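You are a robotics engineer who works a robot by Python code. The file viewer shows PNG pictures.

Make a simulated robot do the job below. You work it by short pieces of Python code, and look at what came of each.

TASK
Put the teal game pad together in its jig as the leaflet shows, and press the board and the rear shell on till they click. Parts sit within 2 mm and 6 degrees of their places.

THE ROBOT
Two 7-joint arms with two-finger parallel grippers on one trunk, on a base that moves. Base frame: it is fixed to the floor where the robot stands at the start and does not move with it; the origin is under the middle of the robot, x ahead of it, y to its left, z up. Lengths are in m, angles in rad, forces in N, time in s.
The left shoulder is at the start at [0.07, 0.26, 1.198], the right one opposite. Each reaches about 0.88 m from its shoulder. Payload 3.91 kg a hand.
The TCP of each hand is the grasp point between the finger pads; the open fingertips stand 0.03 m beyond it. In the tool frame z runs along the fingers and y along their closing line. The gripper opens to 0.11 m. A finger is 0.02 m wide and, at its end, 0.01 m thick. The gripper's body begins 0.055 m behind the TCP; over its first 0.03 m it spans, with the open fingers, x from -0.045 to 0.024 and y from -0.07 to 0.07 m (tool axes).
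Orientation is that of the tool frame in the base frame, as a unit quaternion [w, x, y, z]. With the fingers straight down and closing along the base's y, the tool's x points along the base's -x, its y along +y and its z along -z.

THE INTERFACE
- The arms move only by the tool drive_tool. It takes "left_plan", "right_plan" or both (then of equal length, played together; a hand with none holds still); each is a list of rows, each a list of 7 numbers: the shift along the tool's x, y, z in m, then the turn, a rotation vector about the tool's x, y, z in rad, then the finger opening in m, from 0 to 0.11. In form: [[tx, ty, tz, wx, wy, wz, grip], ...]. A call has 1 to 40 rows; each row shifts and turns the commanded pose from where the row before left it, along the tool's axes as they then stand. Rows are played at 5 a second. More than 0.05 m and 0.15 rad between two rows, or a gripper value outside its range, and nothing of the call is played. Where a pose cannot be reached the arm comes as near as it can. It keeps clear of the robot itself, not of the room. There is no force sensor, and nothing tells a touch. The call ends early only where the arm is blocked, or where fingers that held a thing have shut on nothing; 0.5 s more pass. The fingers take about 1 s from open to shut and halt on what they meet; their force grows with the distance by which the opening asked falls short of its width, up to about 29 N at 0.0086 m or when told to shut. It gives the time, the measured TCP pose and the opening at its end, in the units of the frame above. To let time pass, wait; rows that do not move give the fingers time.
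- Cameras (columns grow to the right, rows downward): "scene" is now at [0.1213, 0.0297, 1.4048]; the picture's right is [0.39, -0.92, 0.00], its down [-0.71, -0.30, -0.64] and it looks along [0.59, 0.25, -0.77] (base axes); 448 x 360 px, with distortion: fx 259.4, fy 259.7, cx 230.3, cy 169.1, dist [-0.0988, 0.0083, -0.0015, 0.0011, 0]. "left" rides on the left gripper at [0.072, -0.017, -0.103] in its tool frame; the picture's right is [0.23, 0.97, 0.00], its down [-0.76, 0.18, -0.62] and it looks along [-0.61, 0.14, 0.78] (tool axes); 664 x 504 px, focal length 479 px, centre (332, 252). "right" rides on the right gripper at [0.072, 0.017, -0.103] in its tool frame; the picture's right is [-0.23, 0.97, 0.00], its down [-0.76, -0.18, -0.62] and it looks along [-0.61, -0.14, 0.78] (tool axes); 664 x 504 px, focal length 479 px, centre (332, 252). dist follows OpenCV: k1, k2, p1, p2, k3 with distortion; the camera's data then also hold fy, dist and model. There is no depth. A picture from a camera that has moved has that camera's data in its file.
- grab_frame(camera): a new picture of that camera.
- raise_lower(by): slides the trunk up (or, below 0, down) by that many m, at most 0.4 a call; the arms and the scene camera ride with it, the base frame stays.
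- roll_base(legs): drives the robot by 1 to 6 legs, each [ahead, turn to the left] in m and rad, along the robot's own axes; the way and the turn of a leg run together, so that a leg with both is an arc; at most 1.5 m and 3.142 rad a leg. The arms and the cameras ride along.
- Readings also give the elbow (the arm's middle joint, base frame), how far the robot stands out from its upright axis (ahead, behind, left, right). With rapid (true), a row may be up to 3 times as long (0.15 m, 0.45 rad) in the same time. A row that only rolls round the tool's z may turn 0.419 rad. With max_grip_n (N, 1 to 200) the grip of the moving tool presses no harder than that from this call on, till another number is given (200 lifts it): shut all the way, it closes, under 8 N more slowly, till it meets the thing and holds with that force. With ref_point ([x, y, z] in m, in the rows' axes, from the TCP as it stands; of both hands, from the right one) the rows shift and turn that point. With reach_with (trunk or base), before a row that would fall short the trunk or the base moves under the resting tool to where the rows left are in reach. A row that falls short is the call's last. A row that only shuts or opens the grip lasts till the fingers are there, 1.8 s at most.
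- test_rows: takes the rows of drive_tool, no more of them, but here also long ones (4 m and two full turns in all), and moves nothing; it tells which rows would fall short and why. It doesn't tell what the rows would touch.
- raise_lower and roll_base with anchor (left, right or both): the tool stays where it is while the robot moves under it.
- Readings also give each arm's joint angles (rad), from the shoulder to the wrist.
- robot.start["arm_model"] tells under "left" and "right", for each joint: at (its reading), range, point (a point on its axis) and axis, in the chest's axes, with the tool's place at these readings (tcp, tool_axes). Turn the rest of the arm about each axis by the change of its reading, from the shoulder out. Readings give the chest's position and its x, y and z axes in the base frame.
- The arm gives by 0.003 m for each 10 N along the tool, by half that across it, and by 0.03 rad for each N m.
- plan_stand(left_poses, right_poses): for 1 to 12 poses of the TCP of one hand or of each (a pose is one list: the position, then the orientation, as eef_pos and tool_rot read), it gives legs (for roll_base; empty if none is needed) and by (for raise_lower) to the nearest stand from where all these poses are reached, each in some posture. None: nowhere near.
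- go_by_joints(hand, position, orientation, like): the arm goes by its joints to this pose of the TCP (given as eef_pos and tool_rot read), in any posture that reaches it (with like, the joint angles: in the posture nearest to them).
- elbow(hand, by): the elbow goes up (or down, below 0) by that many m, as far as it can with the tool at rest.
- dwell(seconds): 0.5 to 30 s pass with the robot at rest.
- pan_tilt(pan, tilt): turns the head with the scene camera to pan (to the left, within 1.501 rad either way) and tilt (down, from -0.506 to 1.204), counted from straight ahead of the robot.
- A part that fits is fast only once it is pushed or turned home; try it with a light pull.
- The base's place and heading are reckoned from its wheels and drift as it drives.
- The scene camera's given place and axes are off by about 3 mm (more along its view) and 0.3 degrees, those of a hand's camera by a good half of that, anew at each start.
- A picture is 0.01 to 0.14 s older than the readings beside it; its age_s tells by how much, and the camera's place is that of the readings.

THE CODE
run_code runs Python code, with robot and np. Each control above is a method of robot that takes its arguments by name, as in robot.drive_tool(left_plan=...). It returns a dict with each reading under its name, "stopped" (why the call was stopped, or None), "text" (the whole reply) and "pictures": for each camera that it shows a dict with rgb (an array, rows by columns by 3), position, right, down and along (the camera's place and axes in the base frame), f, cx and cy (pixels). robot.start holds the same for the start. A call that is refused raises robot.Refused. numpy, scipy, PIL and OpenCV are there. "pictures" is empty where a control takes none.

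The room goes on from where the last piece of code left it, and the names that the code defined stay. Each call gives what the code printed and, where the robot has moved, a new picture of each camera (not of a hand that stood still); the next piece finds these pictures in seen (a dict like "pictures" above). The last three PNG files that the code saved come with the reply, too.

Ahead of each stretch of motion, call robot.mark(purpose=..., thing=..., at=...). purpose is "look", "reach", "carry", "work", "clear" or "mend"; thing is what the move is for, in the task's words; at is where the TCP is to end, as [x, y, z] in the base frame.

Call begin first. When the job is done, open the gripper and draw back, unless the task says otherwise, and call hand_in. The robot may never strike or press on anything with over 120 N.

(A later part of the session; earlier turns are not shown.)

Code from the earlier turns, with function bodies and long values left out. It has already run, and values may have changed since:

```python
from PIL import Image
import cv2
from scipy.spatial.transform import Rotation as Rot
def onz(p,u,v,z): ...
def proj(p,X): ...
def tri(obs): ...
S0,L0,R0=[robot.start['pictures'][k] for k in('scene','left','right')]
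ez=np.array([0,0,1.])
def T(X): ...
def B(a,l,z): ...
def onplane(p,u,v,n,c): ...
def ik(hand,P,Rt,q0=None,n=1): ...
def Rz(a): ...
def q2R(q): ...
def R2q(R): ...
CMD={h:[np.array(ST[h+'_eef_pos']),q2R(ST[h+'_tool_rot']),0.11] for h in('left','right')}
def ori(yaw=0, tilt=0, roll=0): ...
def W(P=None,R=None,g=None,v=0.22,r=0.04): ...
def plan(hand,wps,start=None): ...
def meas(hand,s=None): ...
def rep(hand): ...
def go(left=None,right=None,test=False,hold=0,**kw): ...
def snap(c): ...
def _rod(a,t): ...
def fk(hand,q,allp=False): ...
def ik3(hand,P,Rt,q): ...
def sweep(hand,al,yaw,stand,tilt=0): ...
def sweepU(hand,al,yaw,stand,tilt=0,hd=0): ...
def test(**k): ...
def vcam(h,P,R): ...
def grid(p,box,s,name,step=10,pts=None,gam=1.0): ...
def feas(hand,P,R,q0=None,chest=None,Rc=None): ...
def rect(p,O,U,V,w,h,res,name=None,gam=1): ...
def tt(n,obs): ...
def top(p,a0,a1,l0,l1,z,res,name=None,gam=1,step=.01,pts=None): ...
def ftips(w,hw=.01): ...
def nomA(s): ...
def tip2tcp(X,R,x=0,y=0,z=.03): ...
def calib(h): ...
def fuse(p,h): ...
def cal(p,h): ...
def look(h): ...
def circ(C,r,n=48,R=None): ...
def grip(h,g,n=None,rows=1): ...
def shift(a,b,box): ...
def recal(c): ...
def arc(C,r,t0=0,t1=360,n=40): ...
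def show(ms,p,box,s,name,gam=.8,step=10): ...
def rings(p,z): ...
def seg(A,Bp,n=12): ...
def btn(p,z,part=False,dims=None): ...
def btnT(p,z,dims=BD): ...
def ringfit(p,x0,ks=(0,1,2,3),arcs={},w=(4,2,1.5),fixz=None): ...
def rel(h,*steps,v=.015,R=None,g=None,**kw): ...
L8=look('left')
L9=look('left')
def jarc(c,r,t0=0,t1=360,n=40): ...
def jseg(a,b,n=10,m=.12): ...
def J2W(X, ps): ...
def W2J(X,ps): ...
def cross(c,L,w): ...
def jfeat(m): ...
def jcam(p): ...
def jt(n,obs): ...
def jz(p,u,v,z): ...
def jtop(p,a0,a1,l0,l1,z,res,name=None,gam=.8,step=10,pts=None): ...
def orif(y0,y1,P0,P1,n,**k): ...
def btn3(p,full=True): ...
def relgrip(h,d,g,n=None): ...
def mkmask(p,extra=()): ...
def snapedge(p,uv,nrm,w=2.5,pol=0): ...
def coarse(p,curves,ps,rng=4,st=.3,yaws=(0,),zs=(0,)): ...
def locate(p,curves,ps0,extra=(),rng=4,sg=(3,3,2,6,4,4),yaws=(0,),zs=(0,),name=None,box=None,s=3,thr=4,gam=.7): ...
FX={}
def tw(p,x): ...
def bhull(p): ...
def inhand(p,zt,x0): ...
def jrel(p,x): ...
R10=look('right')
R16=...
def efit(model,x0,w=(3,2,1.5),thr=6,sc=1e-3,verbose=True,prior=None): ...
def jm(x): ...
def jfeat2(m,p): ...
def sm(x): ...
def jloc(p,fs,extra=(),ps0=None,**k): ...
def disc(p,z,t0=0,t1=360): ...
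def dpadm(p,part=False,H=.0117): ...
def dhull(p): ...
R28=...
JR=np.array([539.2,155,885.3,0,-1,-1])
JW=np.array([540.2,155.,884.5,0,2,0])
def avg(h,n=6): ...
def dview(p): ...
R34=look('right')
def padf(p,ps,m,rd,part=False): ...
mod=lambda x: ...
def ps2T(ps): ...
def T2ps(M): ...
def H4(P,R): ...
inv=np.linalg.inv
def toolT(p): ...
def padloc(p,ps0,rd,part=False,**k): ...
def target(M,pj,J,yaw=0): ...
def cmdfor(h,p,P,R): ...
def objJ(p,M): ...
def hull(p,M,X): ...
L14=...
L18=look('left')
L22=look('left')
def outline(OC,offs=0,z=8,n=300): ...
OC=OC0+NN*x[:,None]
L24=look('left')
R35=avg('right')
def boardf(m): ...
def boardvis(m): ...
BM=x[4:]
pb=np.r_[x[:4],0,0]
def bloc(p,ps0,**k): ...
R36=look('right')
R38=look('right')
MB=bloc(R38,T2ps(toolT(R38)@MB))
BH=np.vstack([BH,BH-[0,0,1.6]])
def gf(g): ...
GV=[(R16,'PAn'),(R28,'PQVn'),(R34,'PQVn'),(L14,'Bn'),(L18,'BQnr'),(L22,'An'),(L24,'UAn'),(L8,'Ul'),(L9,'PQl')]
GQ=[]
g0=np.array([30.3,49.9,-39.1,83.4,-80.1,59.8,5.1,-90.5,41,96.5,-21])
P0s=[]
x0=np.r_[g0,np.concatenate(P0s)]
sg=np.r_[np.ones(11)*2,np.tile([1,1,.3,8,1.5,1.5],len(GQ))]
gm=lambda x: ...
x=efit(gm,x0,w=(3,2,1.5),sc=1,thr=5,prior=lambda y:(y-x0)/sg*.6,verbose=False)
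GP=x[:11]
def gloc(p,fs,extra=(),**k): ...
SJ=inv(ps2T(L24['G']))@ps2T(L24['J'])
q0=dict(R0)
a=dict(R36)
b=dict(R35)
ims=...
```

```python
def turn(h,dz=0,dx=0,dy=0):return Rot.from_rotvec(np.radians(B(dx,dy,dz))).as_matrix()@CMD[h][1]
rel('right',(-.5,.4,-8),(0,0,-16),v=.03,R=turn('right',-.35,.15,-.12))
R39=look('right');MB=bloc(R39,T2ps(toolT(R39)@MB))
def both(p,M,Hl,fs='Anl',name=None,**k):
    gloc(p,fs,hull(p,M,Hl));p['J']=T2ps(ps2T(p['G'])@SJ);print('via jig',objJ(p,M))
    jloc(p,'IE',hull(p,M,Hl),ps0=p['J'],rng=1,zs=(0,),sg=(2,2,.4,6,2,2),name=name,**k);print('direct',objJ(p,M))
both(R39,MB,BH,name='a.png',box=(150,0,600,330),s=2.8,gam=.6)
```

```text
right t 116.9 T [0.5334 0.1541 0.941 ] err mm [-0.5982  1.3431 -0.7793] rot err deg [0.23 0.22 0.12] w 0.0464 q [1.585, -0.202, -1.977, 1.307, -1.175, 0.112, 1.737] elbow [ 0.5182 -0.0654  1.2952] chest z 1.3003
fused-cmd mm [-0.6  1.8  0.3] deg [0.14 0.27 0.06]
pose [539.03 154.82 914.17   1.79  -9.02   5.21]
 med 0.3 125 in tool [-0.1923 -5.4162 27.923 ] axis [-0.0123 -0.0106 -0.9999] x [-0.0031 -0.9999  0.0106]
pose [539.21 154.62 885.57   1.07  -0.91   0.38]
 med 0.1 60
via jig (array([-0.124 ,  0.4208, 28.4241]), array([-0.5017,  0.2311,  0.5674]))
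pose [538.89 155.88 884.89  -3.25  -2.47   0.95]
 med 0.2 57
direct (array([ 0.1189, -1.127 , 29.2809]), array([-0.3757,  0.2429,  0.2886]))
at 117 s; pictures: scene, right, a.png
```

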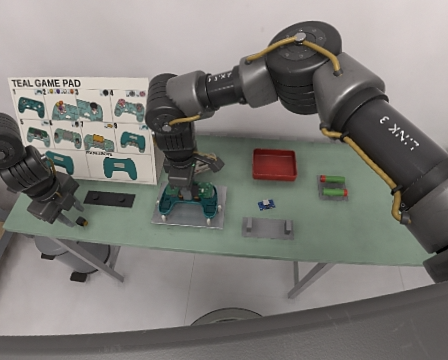

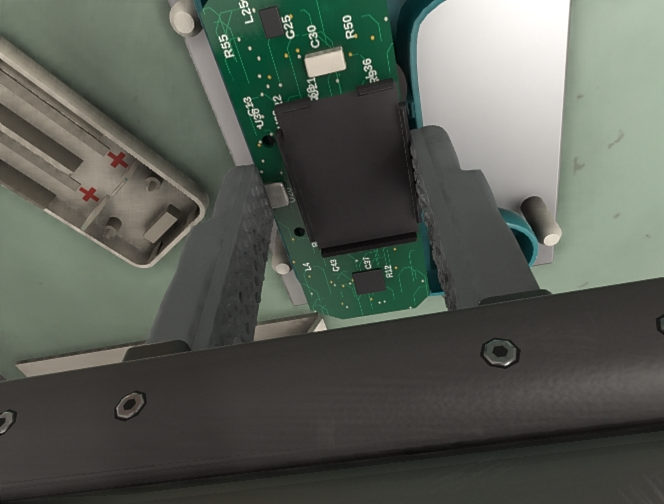

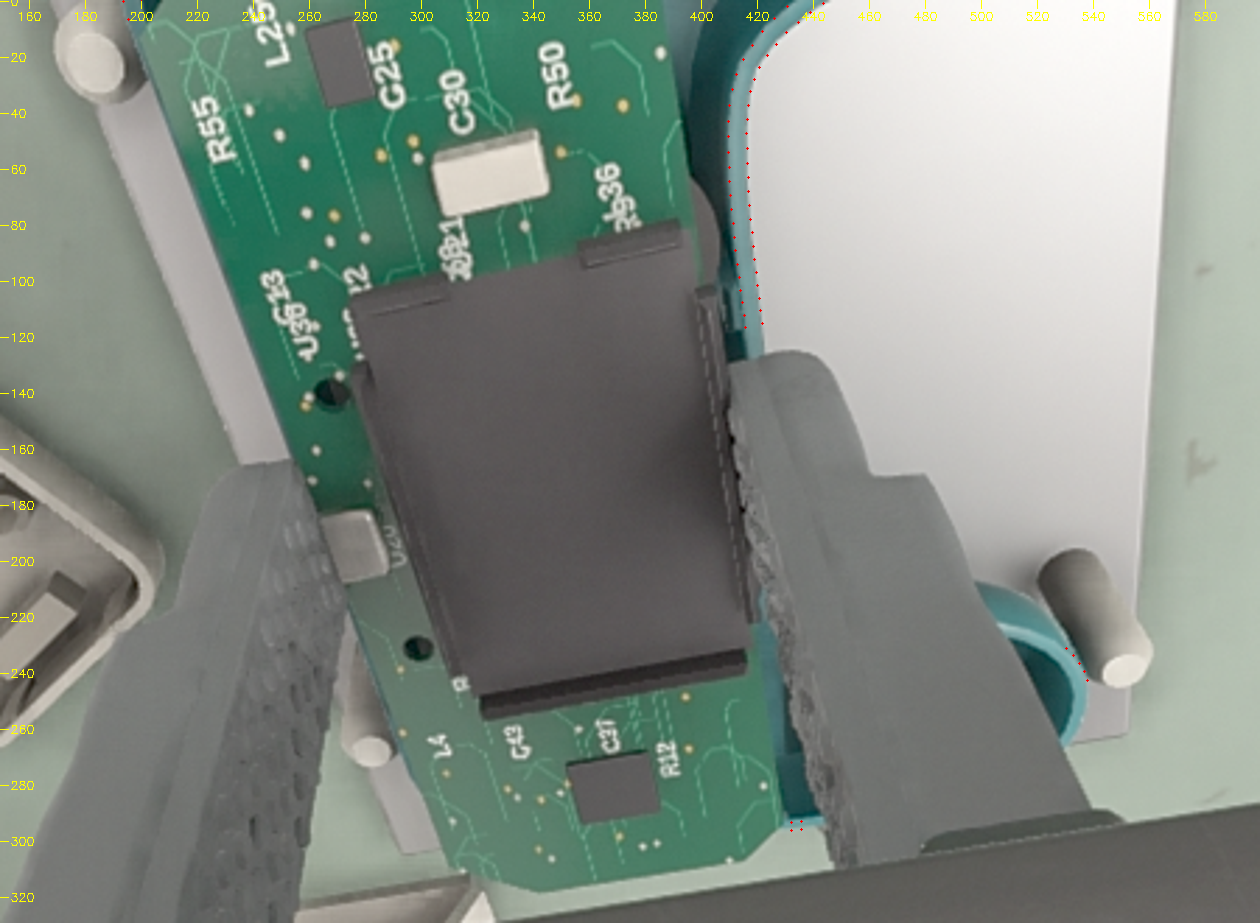

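```python
MB=inv(toolT(R38))@ps2T(R38['O']);print(shift(R38,R39,(250,10,380,110)),shift(R38,R39,(320,230,410,305)))
gloc(R39,'APQnlf',hull(R39,MB,BH),name='a.png',box=(150,0,600,330),s=2.8,gam=.6);R39['J']=T2ps(ps2T(R39['G'])@SJ);print(objJ(R39,MB))
uv=proj(R39,J2W(np.vstack(FX['I']+FX['E']),R39['J']))
Image.fromarray(np.hstack([grid(R39,(390,0,470,110),7,None,pts=[uv],gam=.6),grid(R39,(400,200,560,310),7,None,pts=[uv],gam=.6)])).save('b.png')
```

```text
(array([-0.0166, -0.0124], dtype=float32), 0.999) (array([-0.008 ,  0.0135], dtype=float32), 0.999)
pose [538.9  155.69 884.7    3.04  -2.79   0.3 ]
 med 0.11 126
(array([ 0.1774, -0.3074, 28.3088]), array([0.3577, 0.0524, 0.3097]))
at 117 s; pictures: a.png, b.png
```

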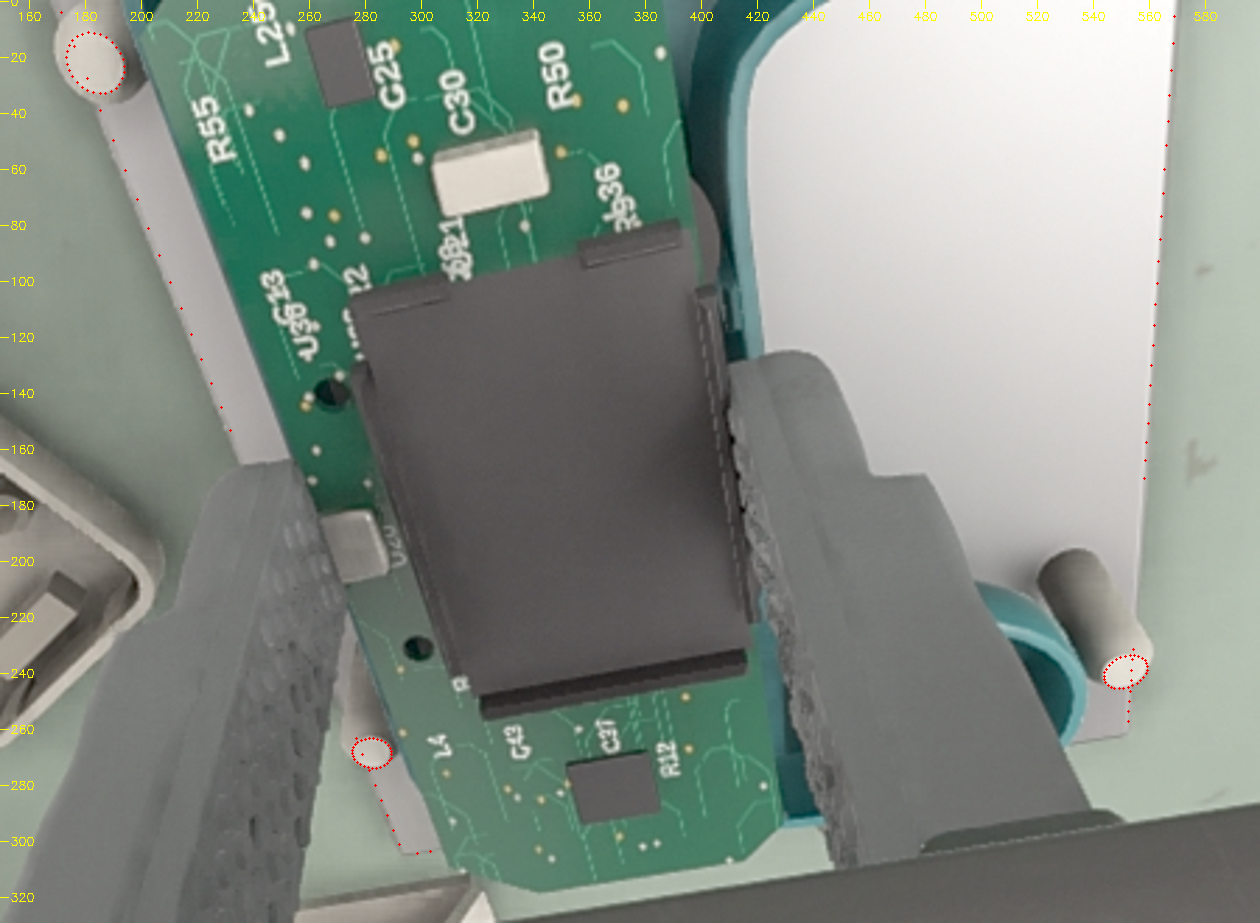

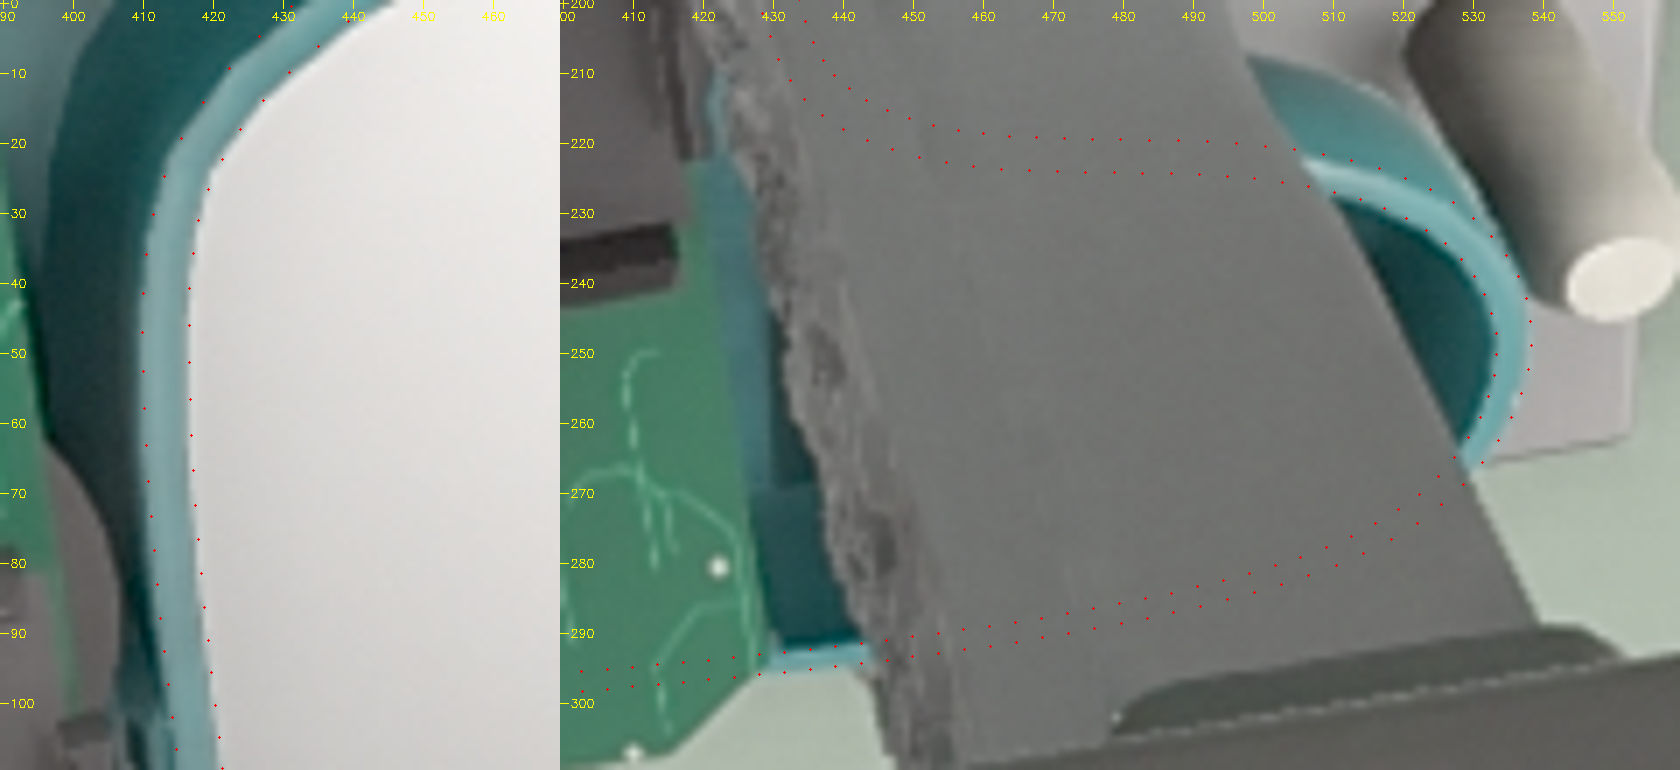

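```python
rel('right',(-.2,.1,-3),(0,0,-7.5),v=.014,R=turn('right',-.2,-.1,0))
R40=look('right');print(shift(R38,R40,(250,10,380,110)),shift(R38,R40,(320,230,410,305)))
gloc(R40,'APQnlf',hull(R40,MB,BH));R40['J']=T2ps(ps2T(R40['G'])@SJ);print(objJ(R40,MB))
def bview(p):
    uv=proj(p,J2W(np.vstack(FX['I']+FX['E']),p['J']));pn=proj(p,J2W([(12,17,15),(12,-17,15)],p['J']))
    Image.fromarray(np.hstack([grid(p,(245,115,325,245),6,None,pts=[pn],gam=.5),grid(p,(390,0,470,130),6,None,pts=[uv],gam=.6),grid(p,(480,190,570,320),6,None,pts=[uv],gam=.6)])).save('b.png')
bview(R40)
```

```text
right t 118.4 T [0.5342 0.1533 0.9329] err mm [0.3276 0.5129 1.6207] rot err deg [ 0.19  0.4  -0.25] w 0.0464 q [1.564, -0.206, -1.986, 1.29, -1.166, 0.101, 1.733] elbow [ 0.5165 -0.0684  1.286 ] chest z 1.3003
fused-cmd mm [-0.3  0.7  1.6] deg [ 0.18  0.38 -0.27]
(array([ 0.0138, -0.024 ], dtype=float32), 0.999) (array([-0.0015,  0.0107], dtype=float32), 0.999)
pose [538.96 155.53 886.05  -0.69  -3.63   2.03]
 med 0.15 130
(array([ 0.1466, -1.207 , 17.7408]), array([0.3434, 0.0658, 0.0012]))
at 118 s; pictures: scene, right, b.png
```

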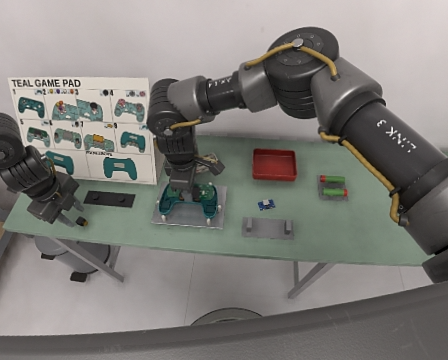

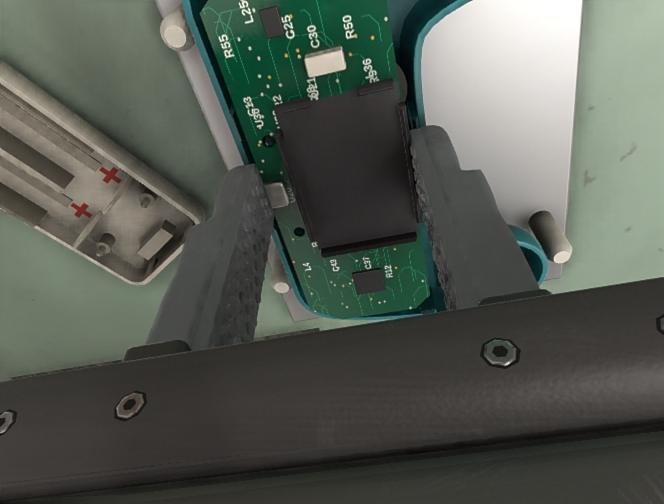

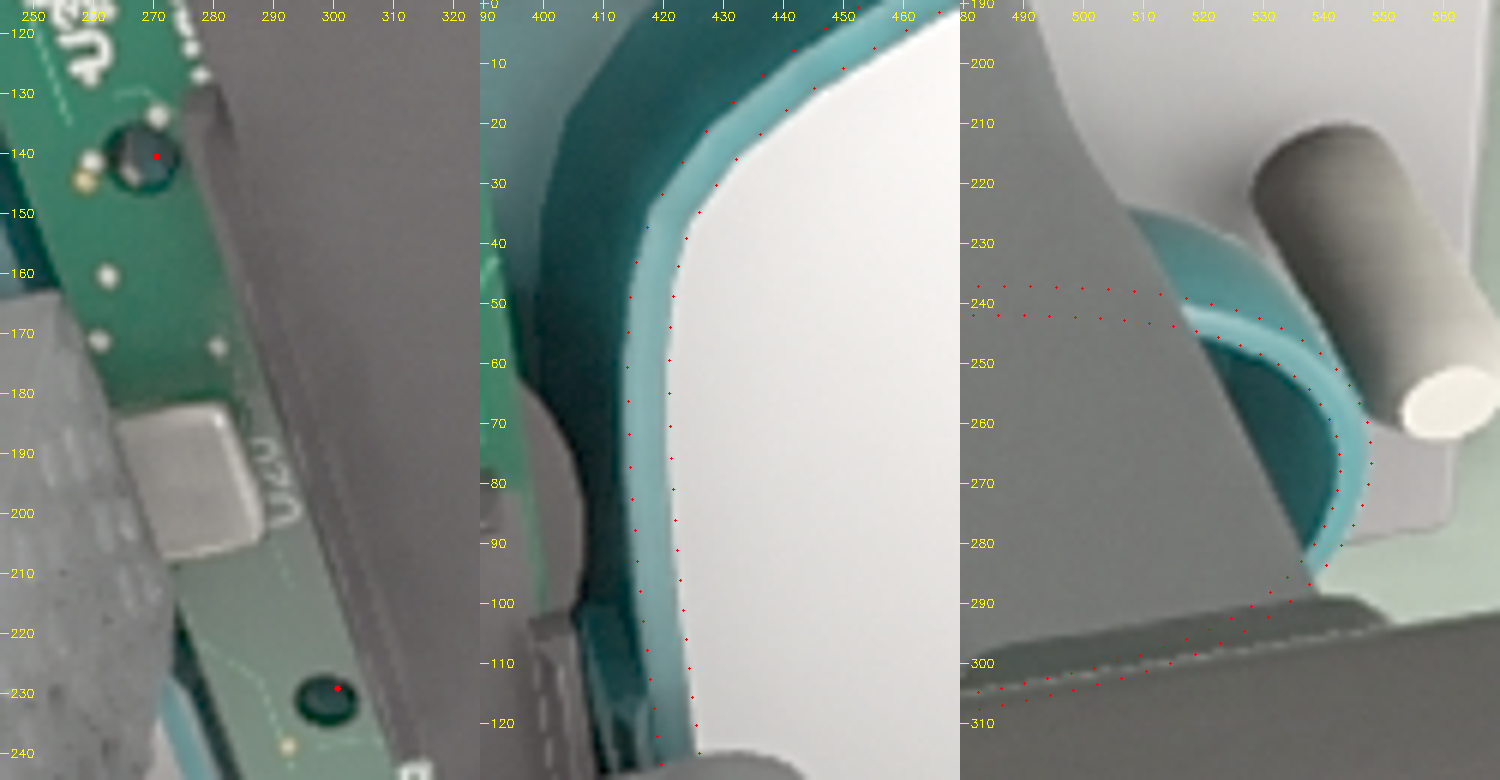

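```python
rel('right',(0,1.0,-.7),(0,0,-4.3),v=.006)
R41=look('right');print(shift(R38,R41,(250,10,380,110)),shift(R38,R41,(320,230,410,305)))
gloc(R41,'APQnlf',hull(R41,MB,BH));R41['J']=T2ps(ps2T(R41['G'])@SJ);print(objJ(R41,MB))
bview(R41)
```

```text
right t 119.9 T [0.5327 0.155  0.9263] err mm [-1.1646  1.1932  0.0207] rot err deg [ 0.08  0.17 -0.25] w 0.0464 q [1.555, -0.215, -1.993, 1.274, -1.162, 0.098, 1.728] elbow [ 0.5146 -0.0639  1.2804] chest z 1.3003
fused-cmd mm [-0.8  1.6  1.1] deg [ 0.12  0.24 -0.27]
(array([-0.0272, -0.0096], dtype=float32), 0.999) (array([-0.026 ,  0.0077], dtype=float32), 0.999)
pose [538.59 155.64 884.89   3.26  -2.99   1.46]
 med 0.16 128
(array([ 0.0925,  0.5774, 13.4097]), array([ 0.2544, -0.0471, -0.2253]))
at 120 s; pictures: scene, right, b.png
```

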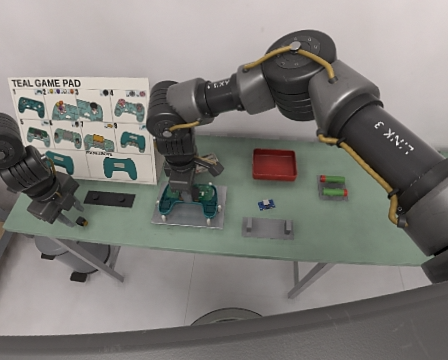

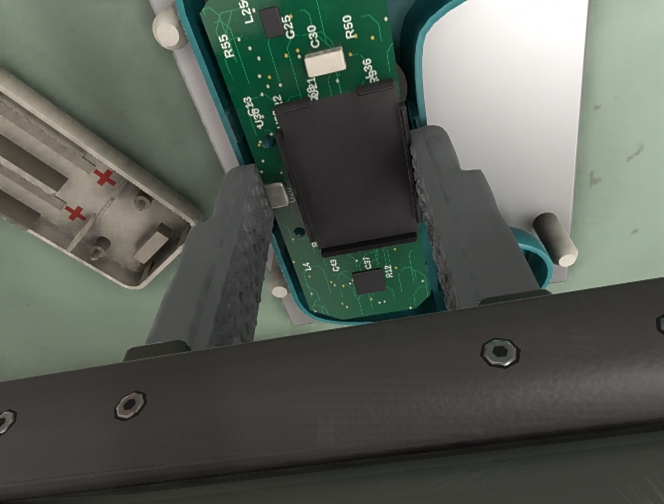

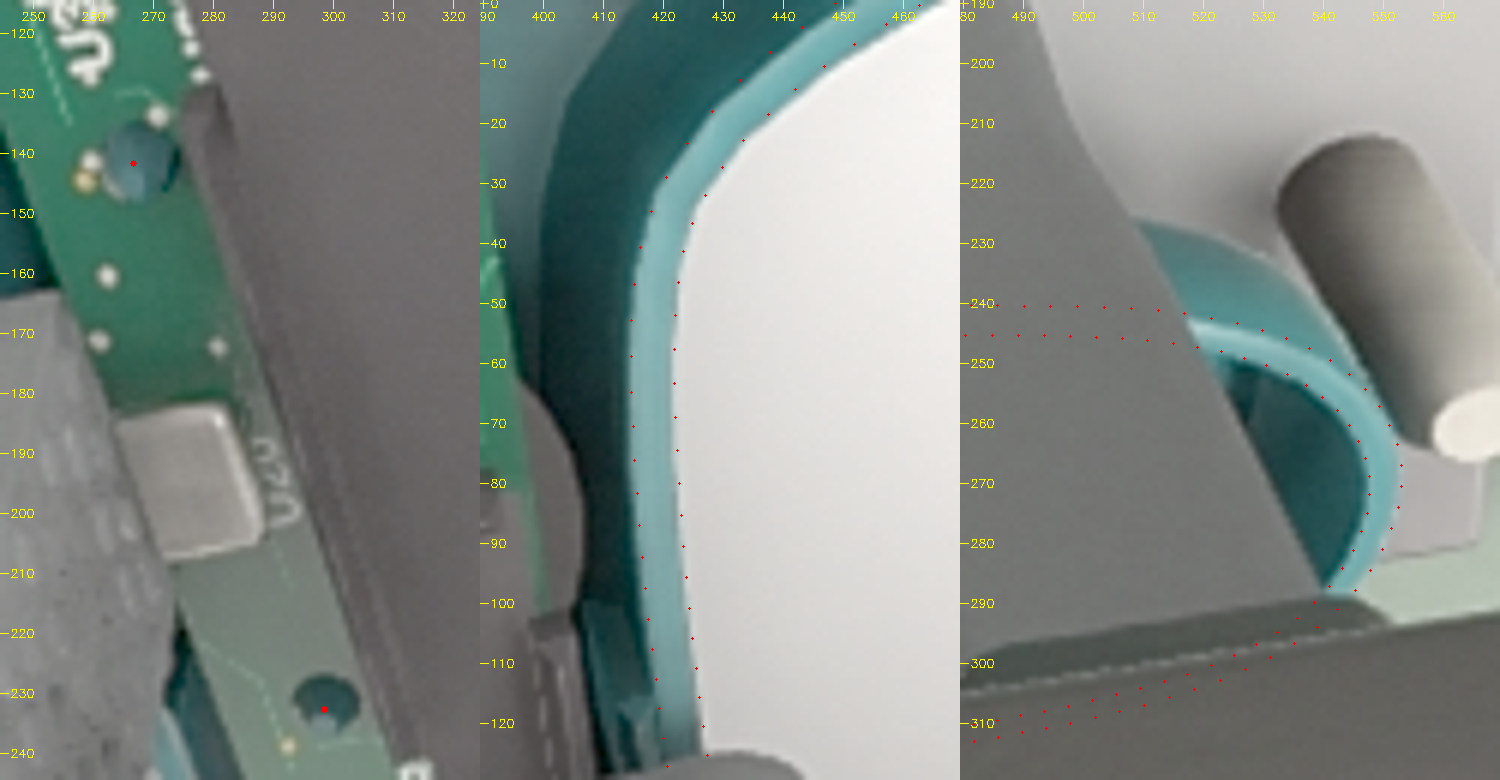

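```python
robot.mark(purpose="work",thing="board",at=list(CMD['right'][0]-ez*.001))
rel('right',(0,-.2,-6.5),v=.007,max_grip_n=200,hold=1)
R42=look('right');print(shift(R38,R42,(250,10,380,110)),shift(R38,R42,(320,230,410,305)))
gloc(R42,'APQnlf',hull(R42,MB,BH),zs=(-3,-1.5,0,1.5),sg=(3,3,3,6,5,5));R42['J']=T2ps(ps2T(R42['G'])@SJ);print(objJ(R42,MB))
bview(R42)
```

```text
right t 121.3 T [0.5328 0.1551 0.9259] err mm [-1.0408  1.4615  6.1207] rot err deg [-0.04  0.51 -0.25] w 0.0462 q [1.552, -0.218, -1.995, 1.26, -1.164, 0.105, 1.721] elbow [ 0.5159 -0.0587  1.2811] chest z 1.3014
fused-cmd mm [-1.4  1.7  6.9] deg [-0.04  0.4  -0.27]
(array([-0.214 ,  0.1713], dtype=float32), 0.997) (array([-0.1172, -0.2607], dtype=float32), 0.993)
pose [538.09 155.35 884.75   2.02  -6.54   0.98]
 med 0.11 122
(array([-0.061 ,  0.5516, 12.9045]), array([ 0.2897,  0.1467, -0.1626]))
at 121 s; pictures: scene, b.png
```

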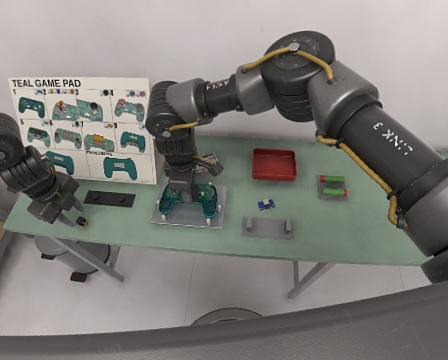

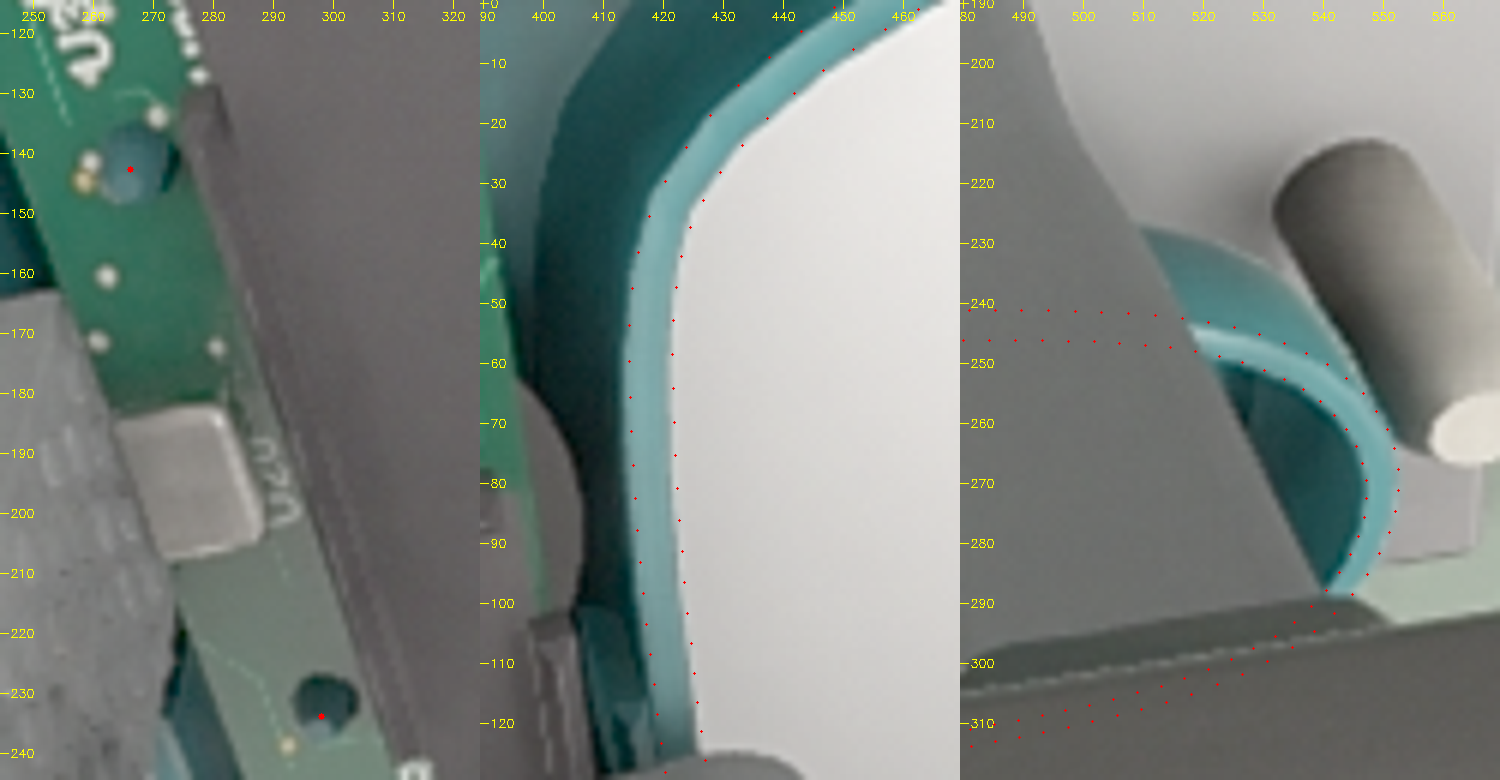

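```python
rel('right',(0,0,8.6),v=.012,hold=1)
R43=look('right')
for n,b in dict(board=(250,10,380,110),rim=(400,0,460,60),handle=(526,248,548,282),peg=(155,10,182,55),tray=(20,130,150,270)).items():print(n,shift(R42,R43,b))
gloc(R43,'APQnlf',hull(R43,MB,BH),zs=(-1.5,0,1.5),sg=(3,3,3,6,5,5));R43['J']=T2ps(ps2T(R43['G'])@SJ);print(objJ(R43,MB))
bview(R43)
```

```text
right t 122.6 T [0.5325 0.1561 0.9296] err mm [-1.3673  2.4927  1.2207] rot err deg [ 0.1   0.33 -0.09] w 0.0462 q [1.555, -0.211, -1.988, 1.279, -1.168, 0.096, 1.728] elbow [ 0.5175 -0.0655  1.2799] chest z 1.3016
fused-cmd mm [-1.   2.   1.2] deg [ 0.1   0.25 -0.14]
board (array([ 0.1326, -0.0588], dtype=float32), 0.999)
rim (array([-0.5216, -0.9021], dtype=float32), 1.0)
handle (array([-1.1909, -1.6415], dtype=float32), 0.992)
peg (array([ 0.675 , -1.0762], dtype=float32), 0.993)
tray (array([ 0.8386, -1.9421], dtype=float32), 0.989)
pose [538.55 155.69 886.67   3.91  -5.41   0.41]
 med 0.12 125
(array([-0.1251,  0.644 , 13.8597]), array([ 0.3678,  0.0277, -0.1333]))
at 123 s; pictures: scene, b.png
```

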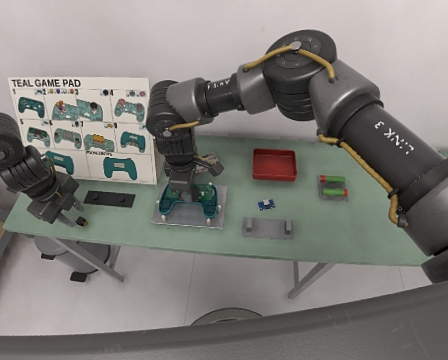

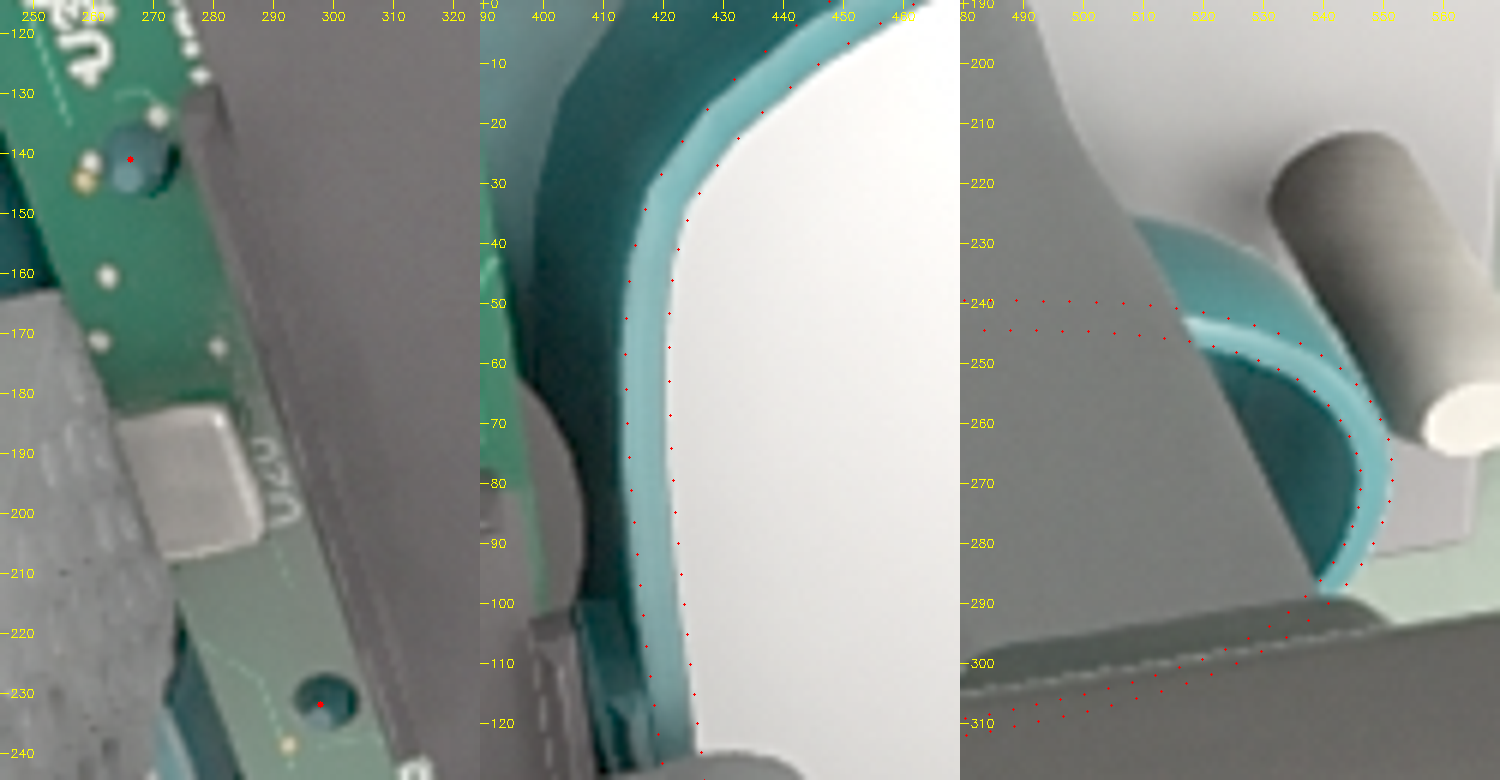

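```python
rel('right',(0,0,2.5),v=.008)
R44=look('right')
for n,b in dict(board=(250,10,380,110),rim=(400,0,460,60),handle=(526,248,548,282),peg=(155,10,182,55),tray=(20,130,150,270)).items():print(n,shift(R42,R44,b))
gloc(R44,'APQnlf',hull(R44,MB,BH),zs=(-1.5,0,1.5),sg=(3,3,3,6,5,5));R44['J']=T2ps(ps2T(R44['G'])@SJ);print(objJ(R44,MB))
bview(R44)
```

```text
right t 123.4 T [0.5326 0.1558 0.9315] err mm [-1.2585  2.1489  0.6207] rot err deg [ 0.1   0.33 -0.09] w 0.0462 q [1.56, -0.213, -1.984, 1.279, -1.171, 0.099, 1.73] elbow [ 0.5159 -0.064   1.2858] chest z 1.3017
fused-cmd mm [-1.1  1.9  0.5] deg [ 0.15  0.32 -0.14]
board (array([ 0.1347, -0.0598], dtype=float32), 0.999)
rim (array([-0.1863, -3.7969], dtype=float32), 0.999)
handle (array([-2.6309, -6.2441], dtype=float32), 0.98)
peg (array([ 4.5383, -3.9165], dtype=float32), 0.985)
tray (array([ 4.3409, -5.6357], dtype=float32), 0.975)
pose [538.   155.7  885.84   4.18  -5.68   1.59]
 med 0.12 129
(array([ 0.2669,  0.5486, 16.5015]), array([ 0.4327,  0.0279, -0.1538]))
at 123 s; pictures: scene, b.png
```

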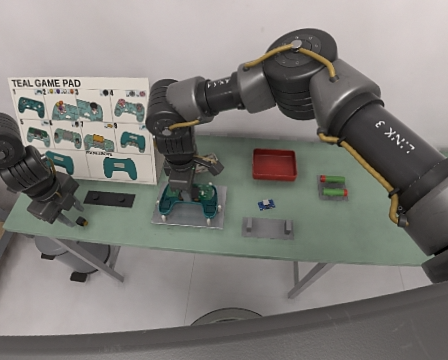

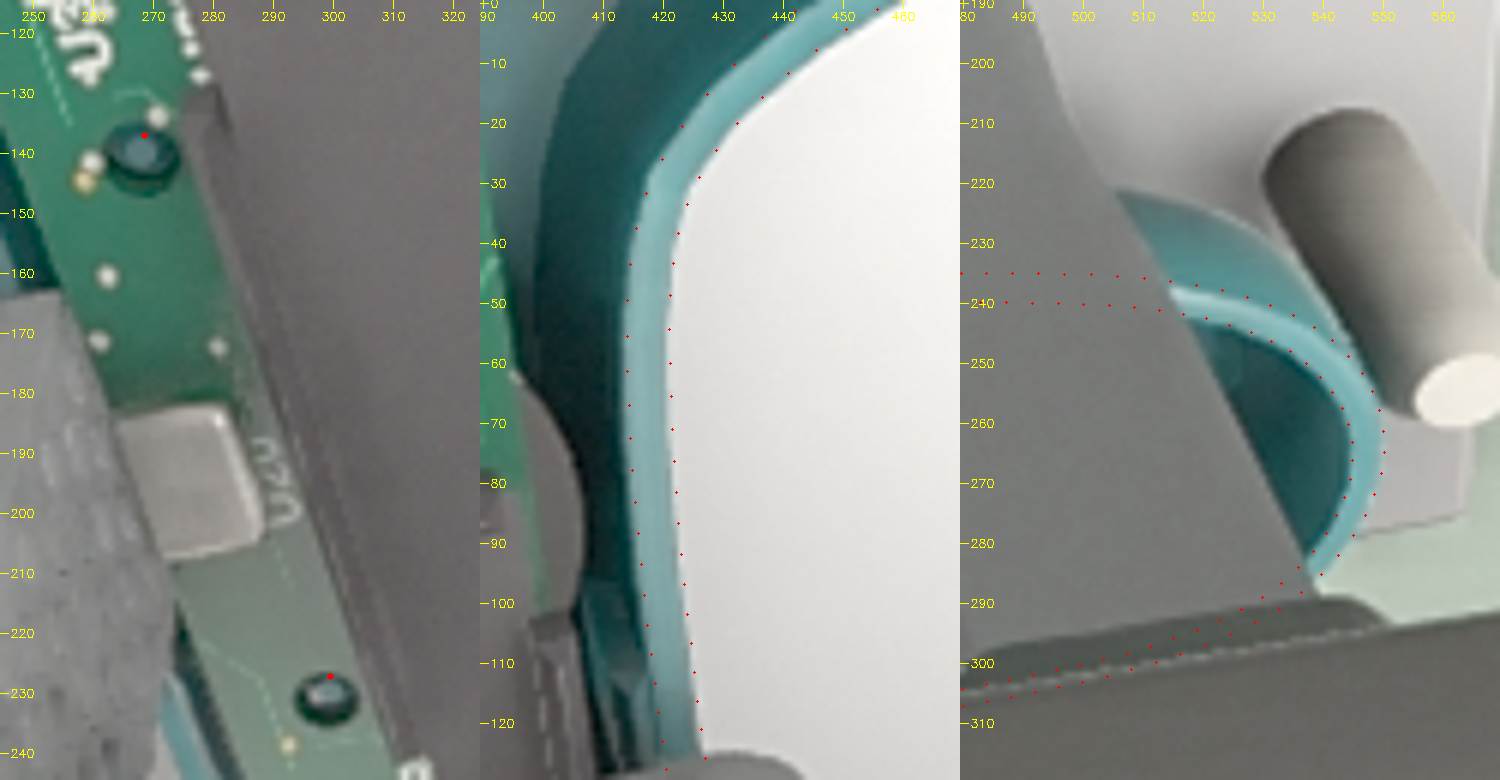

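```python
for z in(15,16,17):print(z,jz(L14,395,93.5,z).round(2),jz(R10,467.5,115,z).round(2))
robot.mark(purpose="mend",thing="board",at=list(CMD['right'][0]-ez*.004))
P0=CMD['right'][0]
go(right=[W(P0+ez*.012,v=.03,r=0),W(P0+B(-.0001,-.0001,.0018),v=.02)])
R45=look('right')
gloc(R45,'APQnlf',hull(R45,MB,BH),zs=(-1.5,0,1.5),sg=(3,3,3,6,5,5));R45['J']=T2ps(ps2T(R45['G'])@SJ);print(objJ(R45,MB))
bview(R45)
```

```text
15 [ 12.06 -17.24  15.  ] [11.62 16.83 15.  ]
16 [ 11.85 -16.91  16.  ] [12.1  17.01 16.  ]
17 [ 11.63 -16.58  17.  ] [12.58 17.2  17.  ]
right t 124.9 T [0.5342 0.1558 0.9321] err mm [ 0.4214  2.3129 -0.5793] rot err deg [ 0.1   0.33 -0.25] w 0.0462 q [1.566, -0.216, -2.0, 1.281, -1.155, 0.11, 1.737] elbow [ 0.5158 -0.064   1.2878] chest z 1.3047
fused-cmd mm [-0.5  2.  -0.1] deg [ 0.14  0.3  -0.22]
pose [538.95 155.72 884.09   3.36  -3.49   2.07]
 med 0.11 130
(array([-0.1903,  0.55  , 19.457 ]), array([ 0.3022, -0.02  , -0.1907]))
at 125 s; pictures: scene, b.png
```

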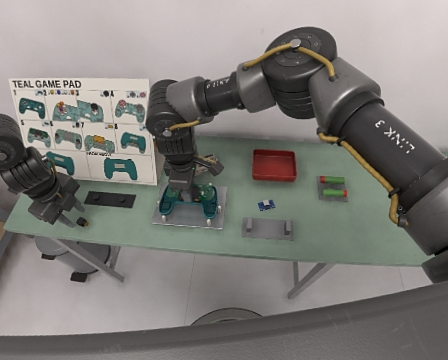

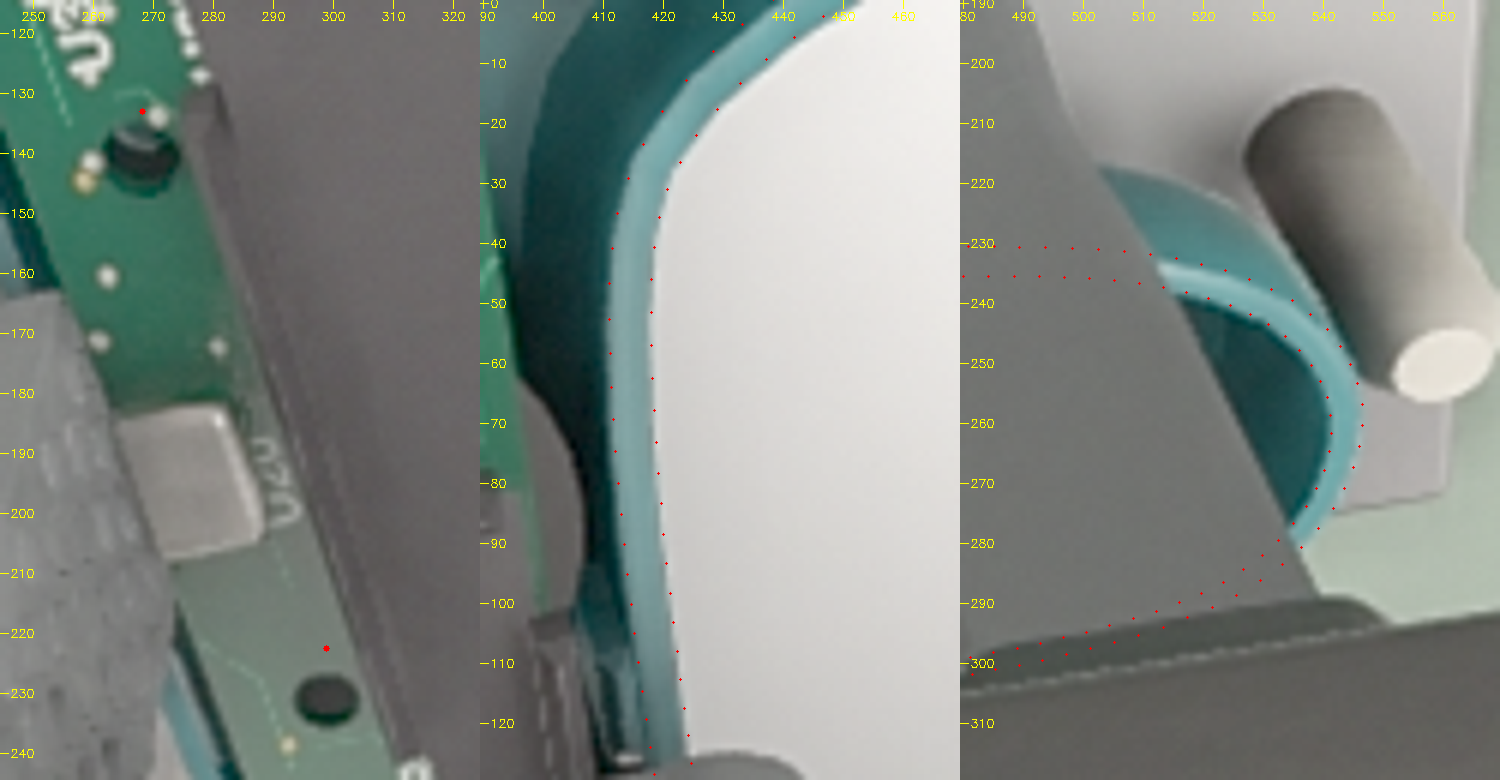

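```python
import inspect
R=look('right');gloc(R,'APQnlf',hull(R,MB,BH),zs=(-1.5,0,1.5),sg=(3,3,3,6,5,5));R['J']=T2ps(ps2T(R['G'])@SJ);print(objJ(R,MB));bview(R)
Image.fromarray(R['rgb']).save('r.png')
S=snap('scene');Image.fromarray(S['rgb']).resize((1344,1080),Image.LANCZOS).save('s.png')
```

```text
fused-cmd mm [-0.5  2.  -0.1] deg [ 0.14  0.3  -0.22]
pose [538.96 155.73 884.08   3.47  -3.31   2.23]
 med 0.1 128
(array([-0.1987,  0.5519, 19.4656]), array([ 0.2919, -0.0294, -0.1966]))
at 125 s; pictures: b.png, r.png, s.png
```

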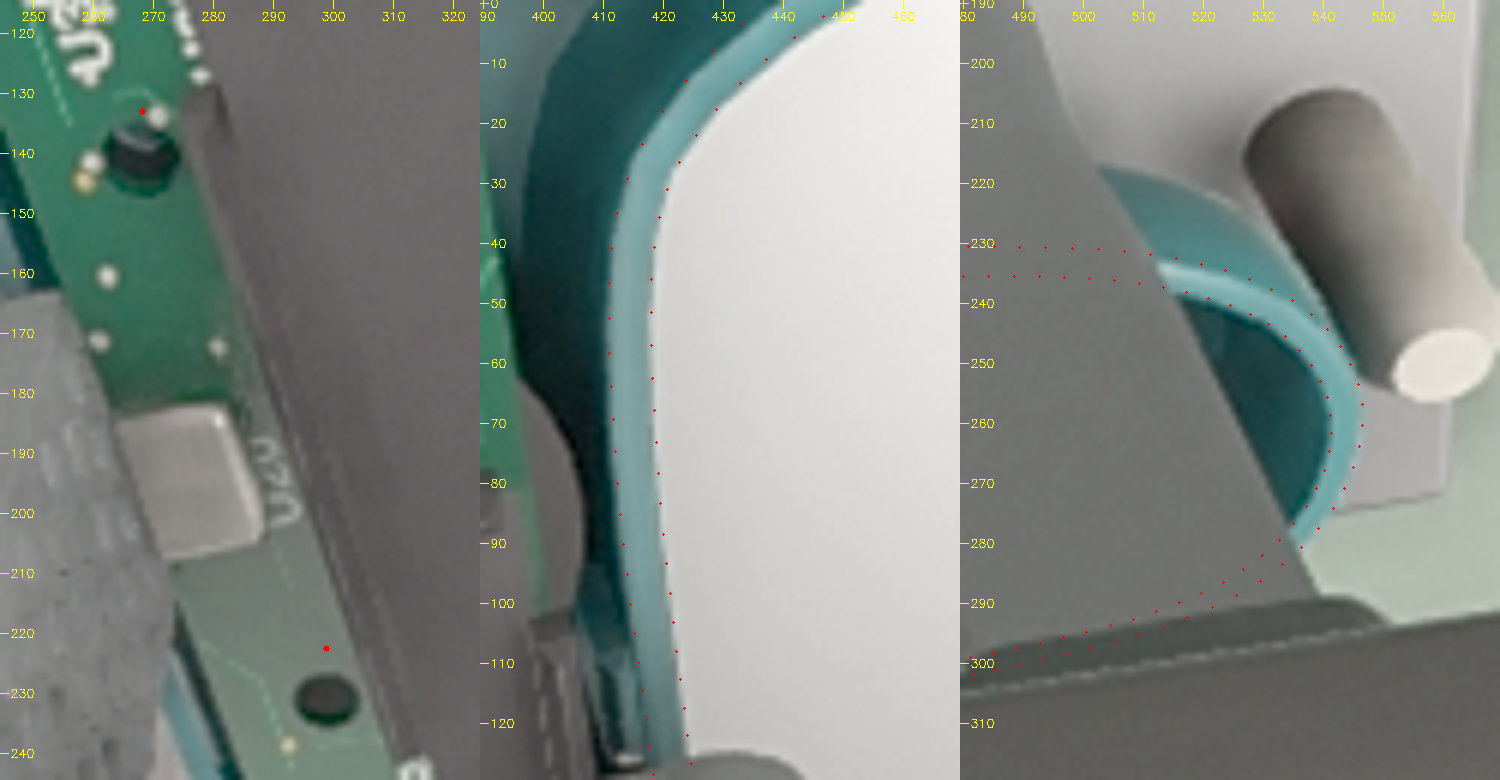

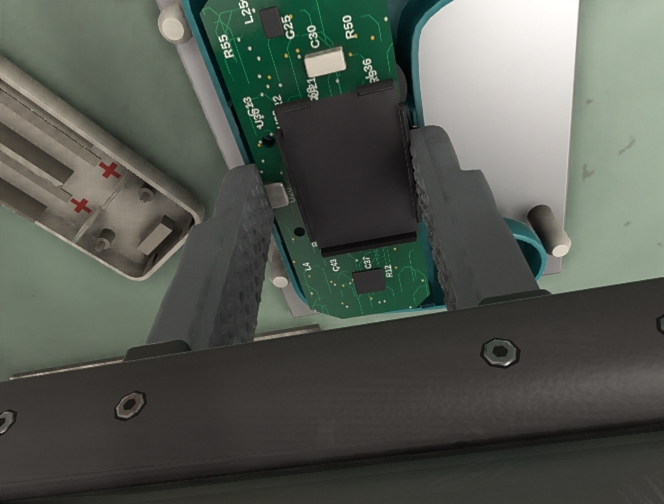

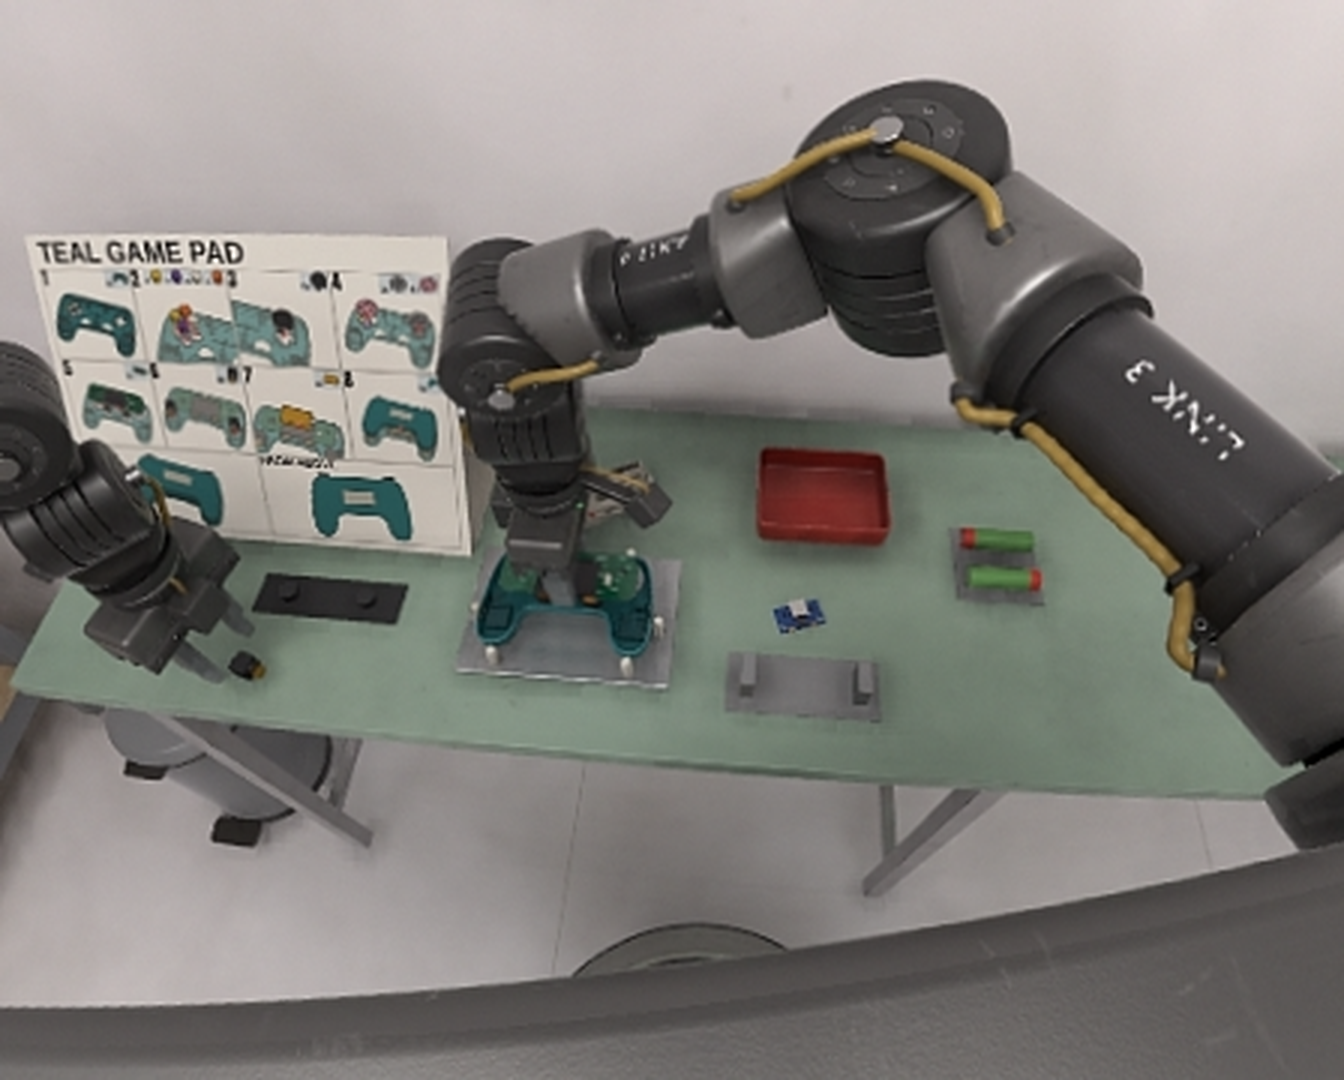

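```python
print(MB.round(4))
robot.mark(purpose='mend',thing='board',at=(CMD['right'][0]+B(0,0,-.0065)).tolist())
o=rel('right',(0.1,-0.2,-6.8),v=.012,hold=1)
R=look('right');gloc(R,'APQnlf',hull(R,MB,BH),zs=(-1.5,0,1.5),sg=(3,3,3,6,5,5));R['J']=T2ps(ps2T(R['G'])@SJ);print(objJ(R,MB));bview(R);R46=R
```

```text
[[-0.0006 -1.      0.0008 -0.0006]
 [-1.      0.0006 -0.0074 -0.0054]
 [ 0.0074 -0.0008 -1.      0.0289]
 [ 0.      0.      0.      1.    ]]
right t 126.1 T [0.5324 0.1546 0.9265] err mm [-1.3995  1.2406  0.6207] rot err deg [ 0.1   0.33 -0.25] w 0.0462 q [1.555, -0.218, -2.007, 1.271, -1.15, 0.103, 1.73] elbow [ 0.5146 -0.0638  1.2854] chest z 1.3047
fused-cmd mm [-0.9  1.7  1. ] deg [ 0.1   0.3  -0.26]
pose [538.51 155.55 884.42   2.49  -4.91   1.65]
 med 0.11 122
(array([ 0.0133,  0.2175, 13.4004]), array([ 0.3421,  0.008 , -0.1783]))
at 126 s; pictures: scene, right, b.png
```

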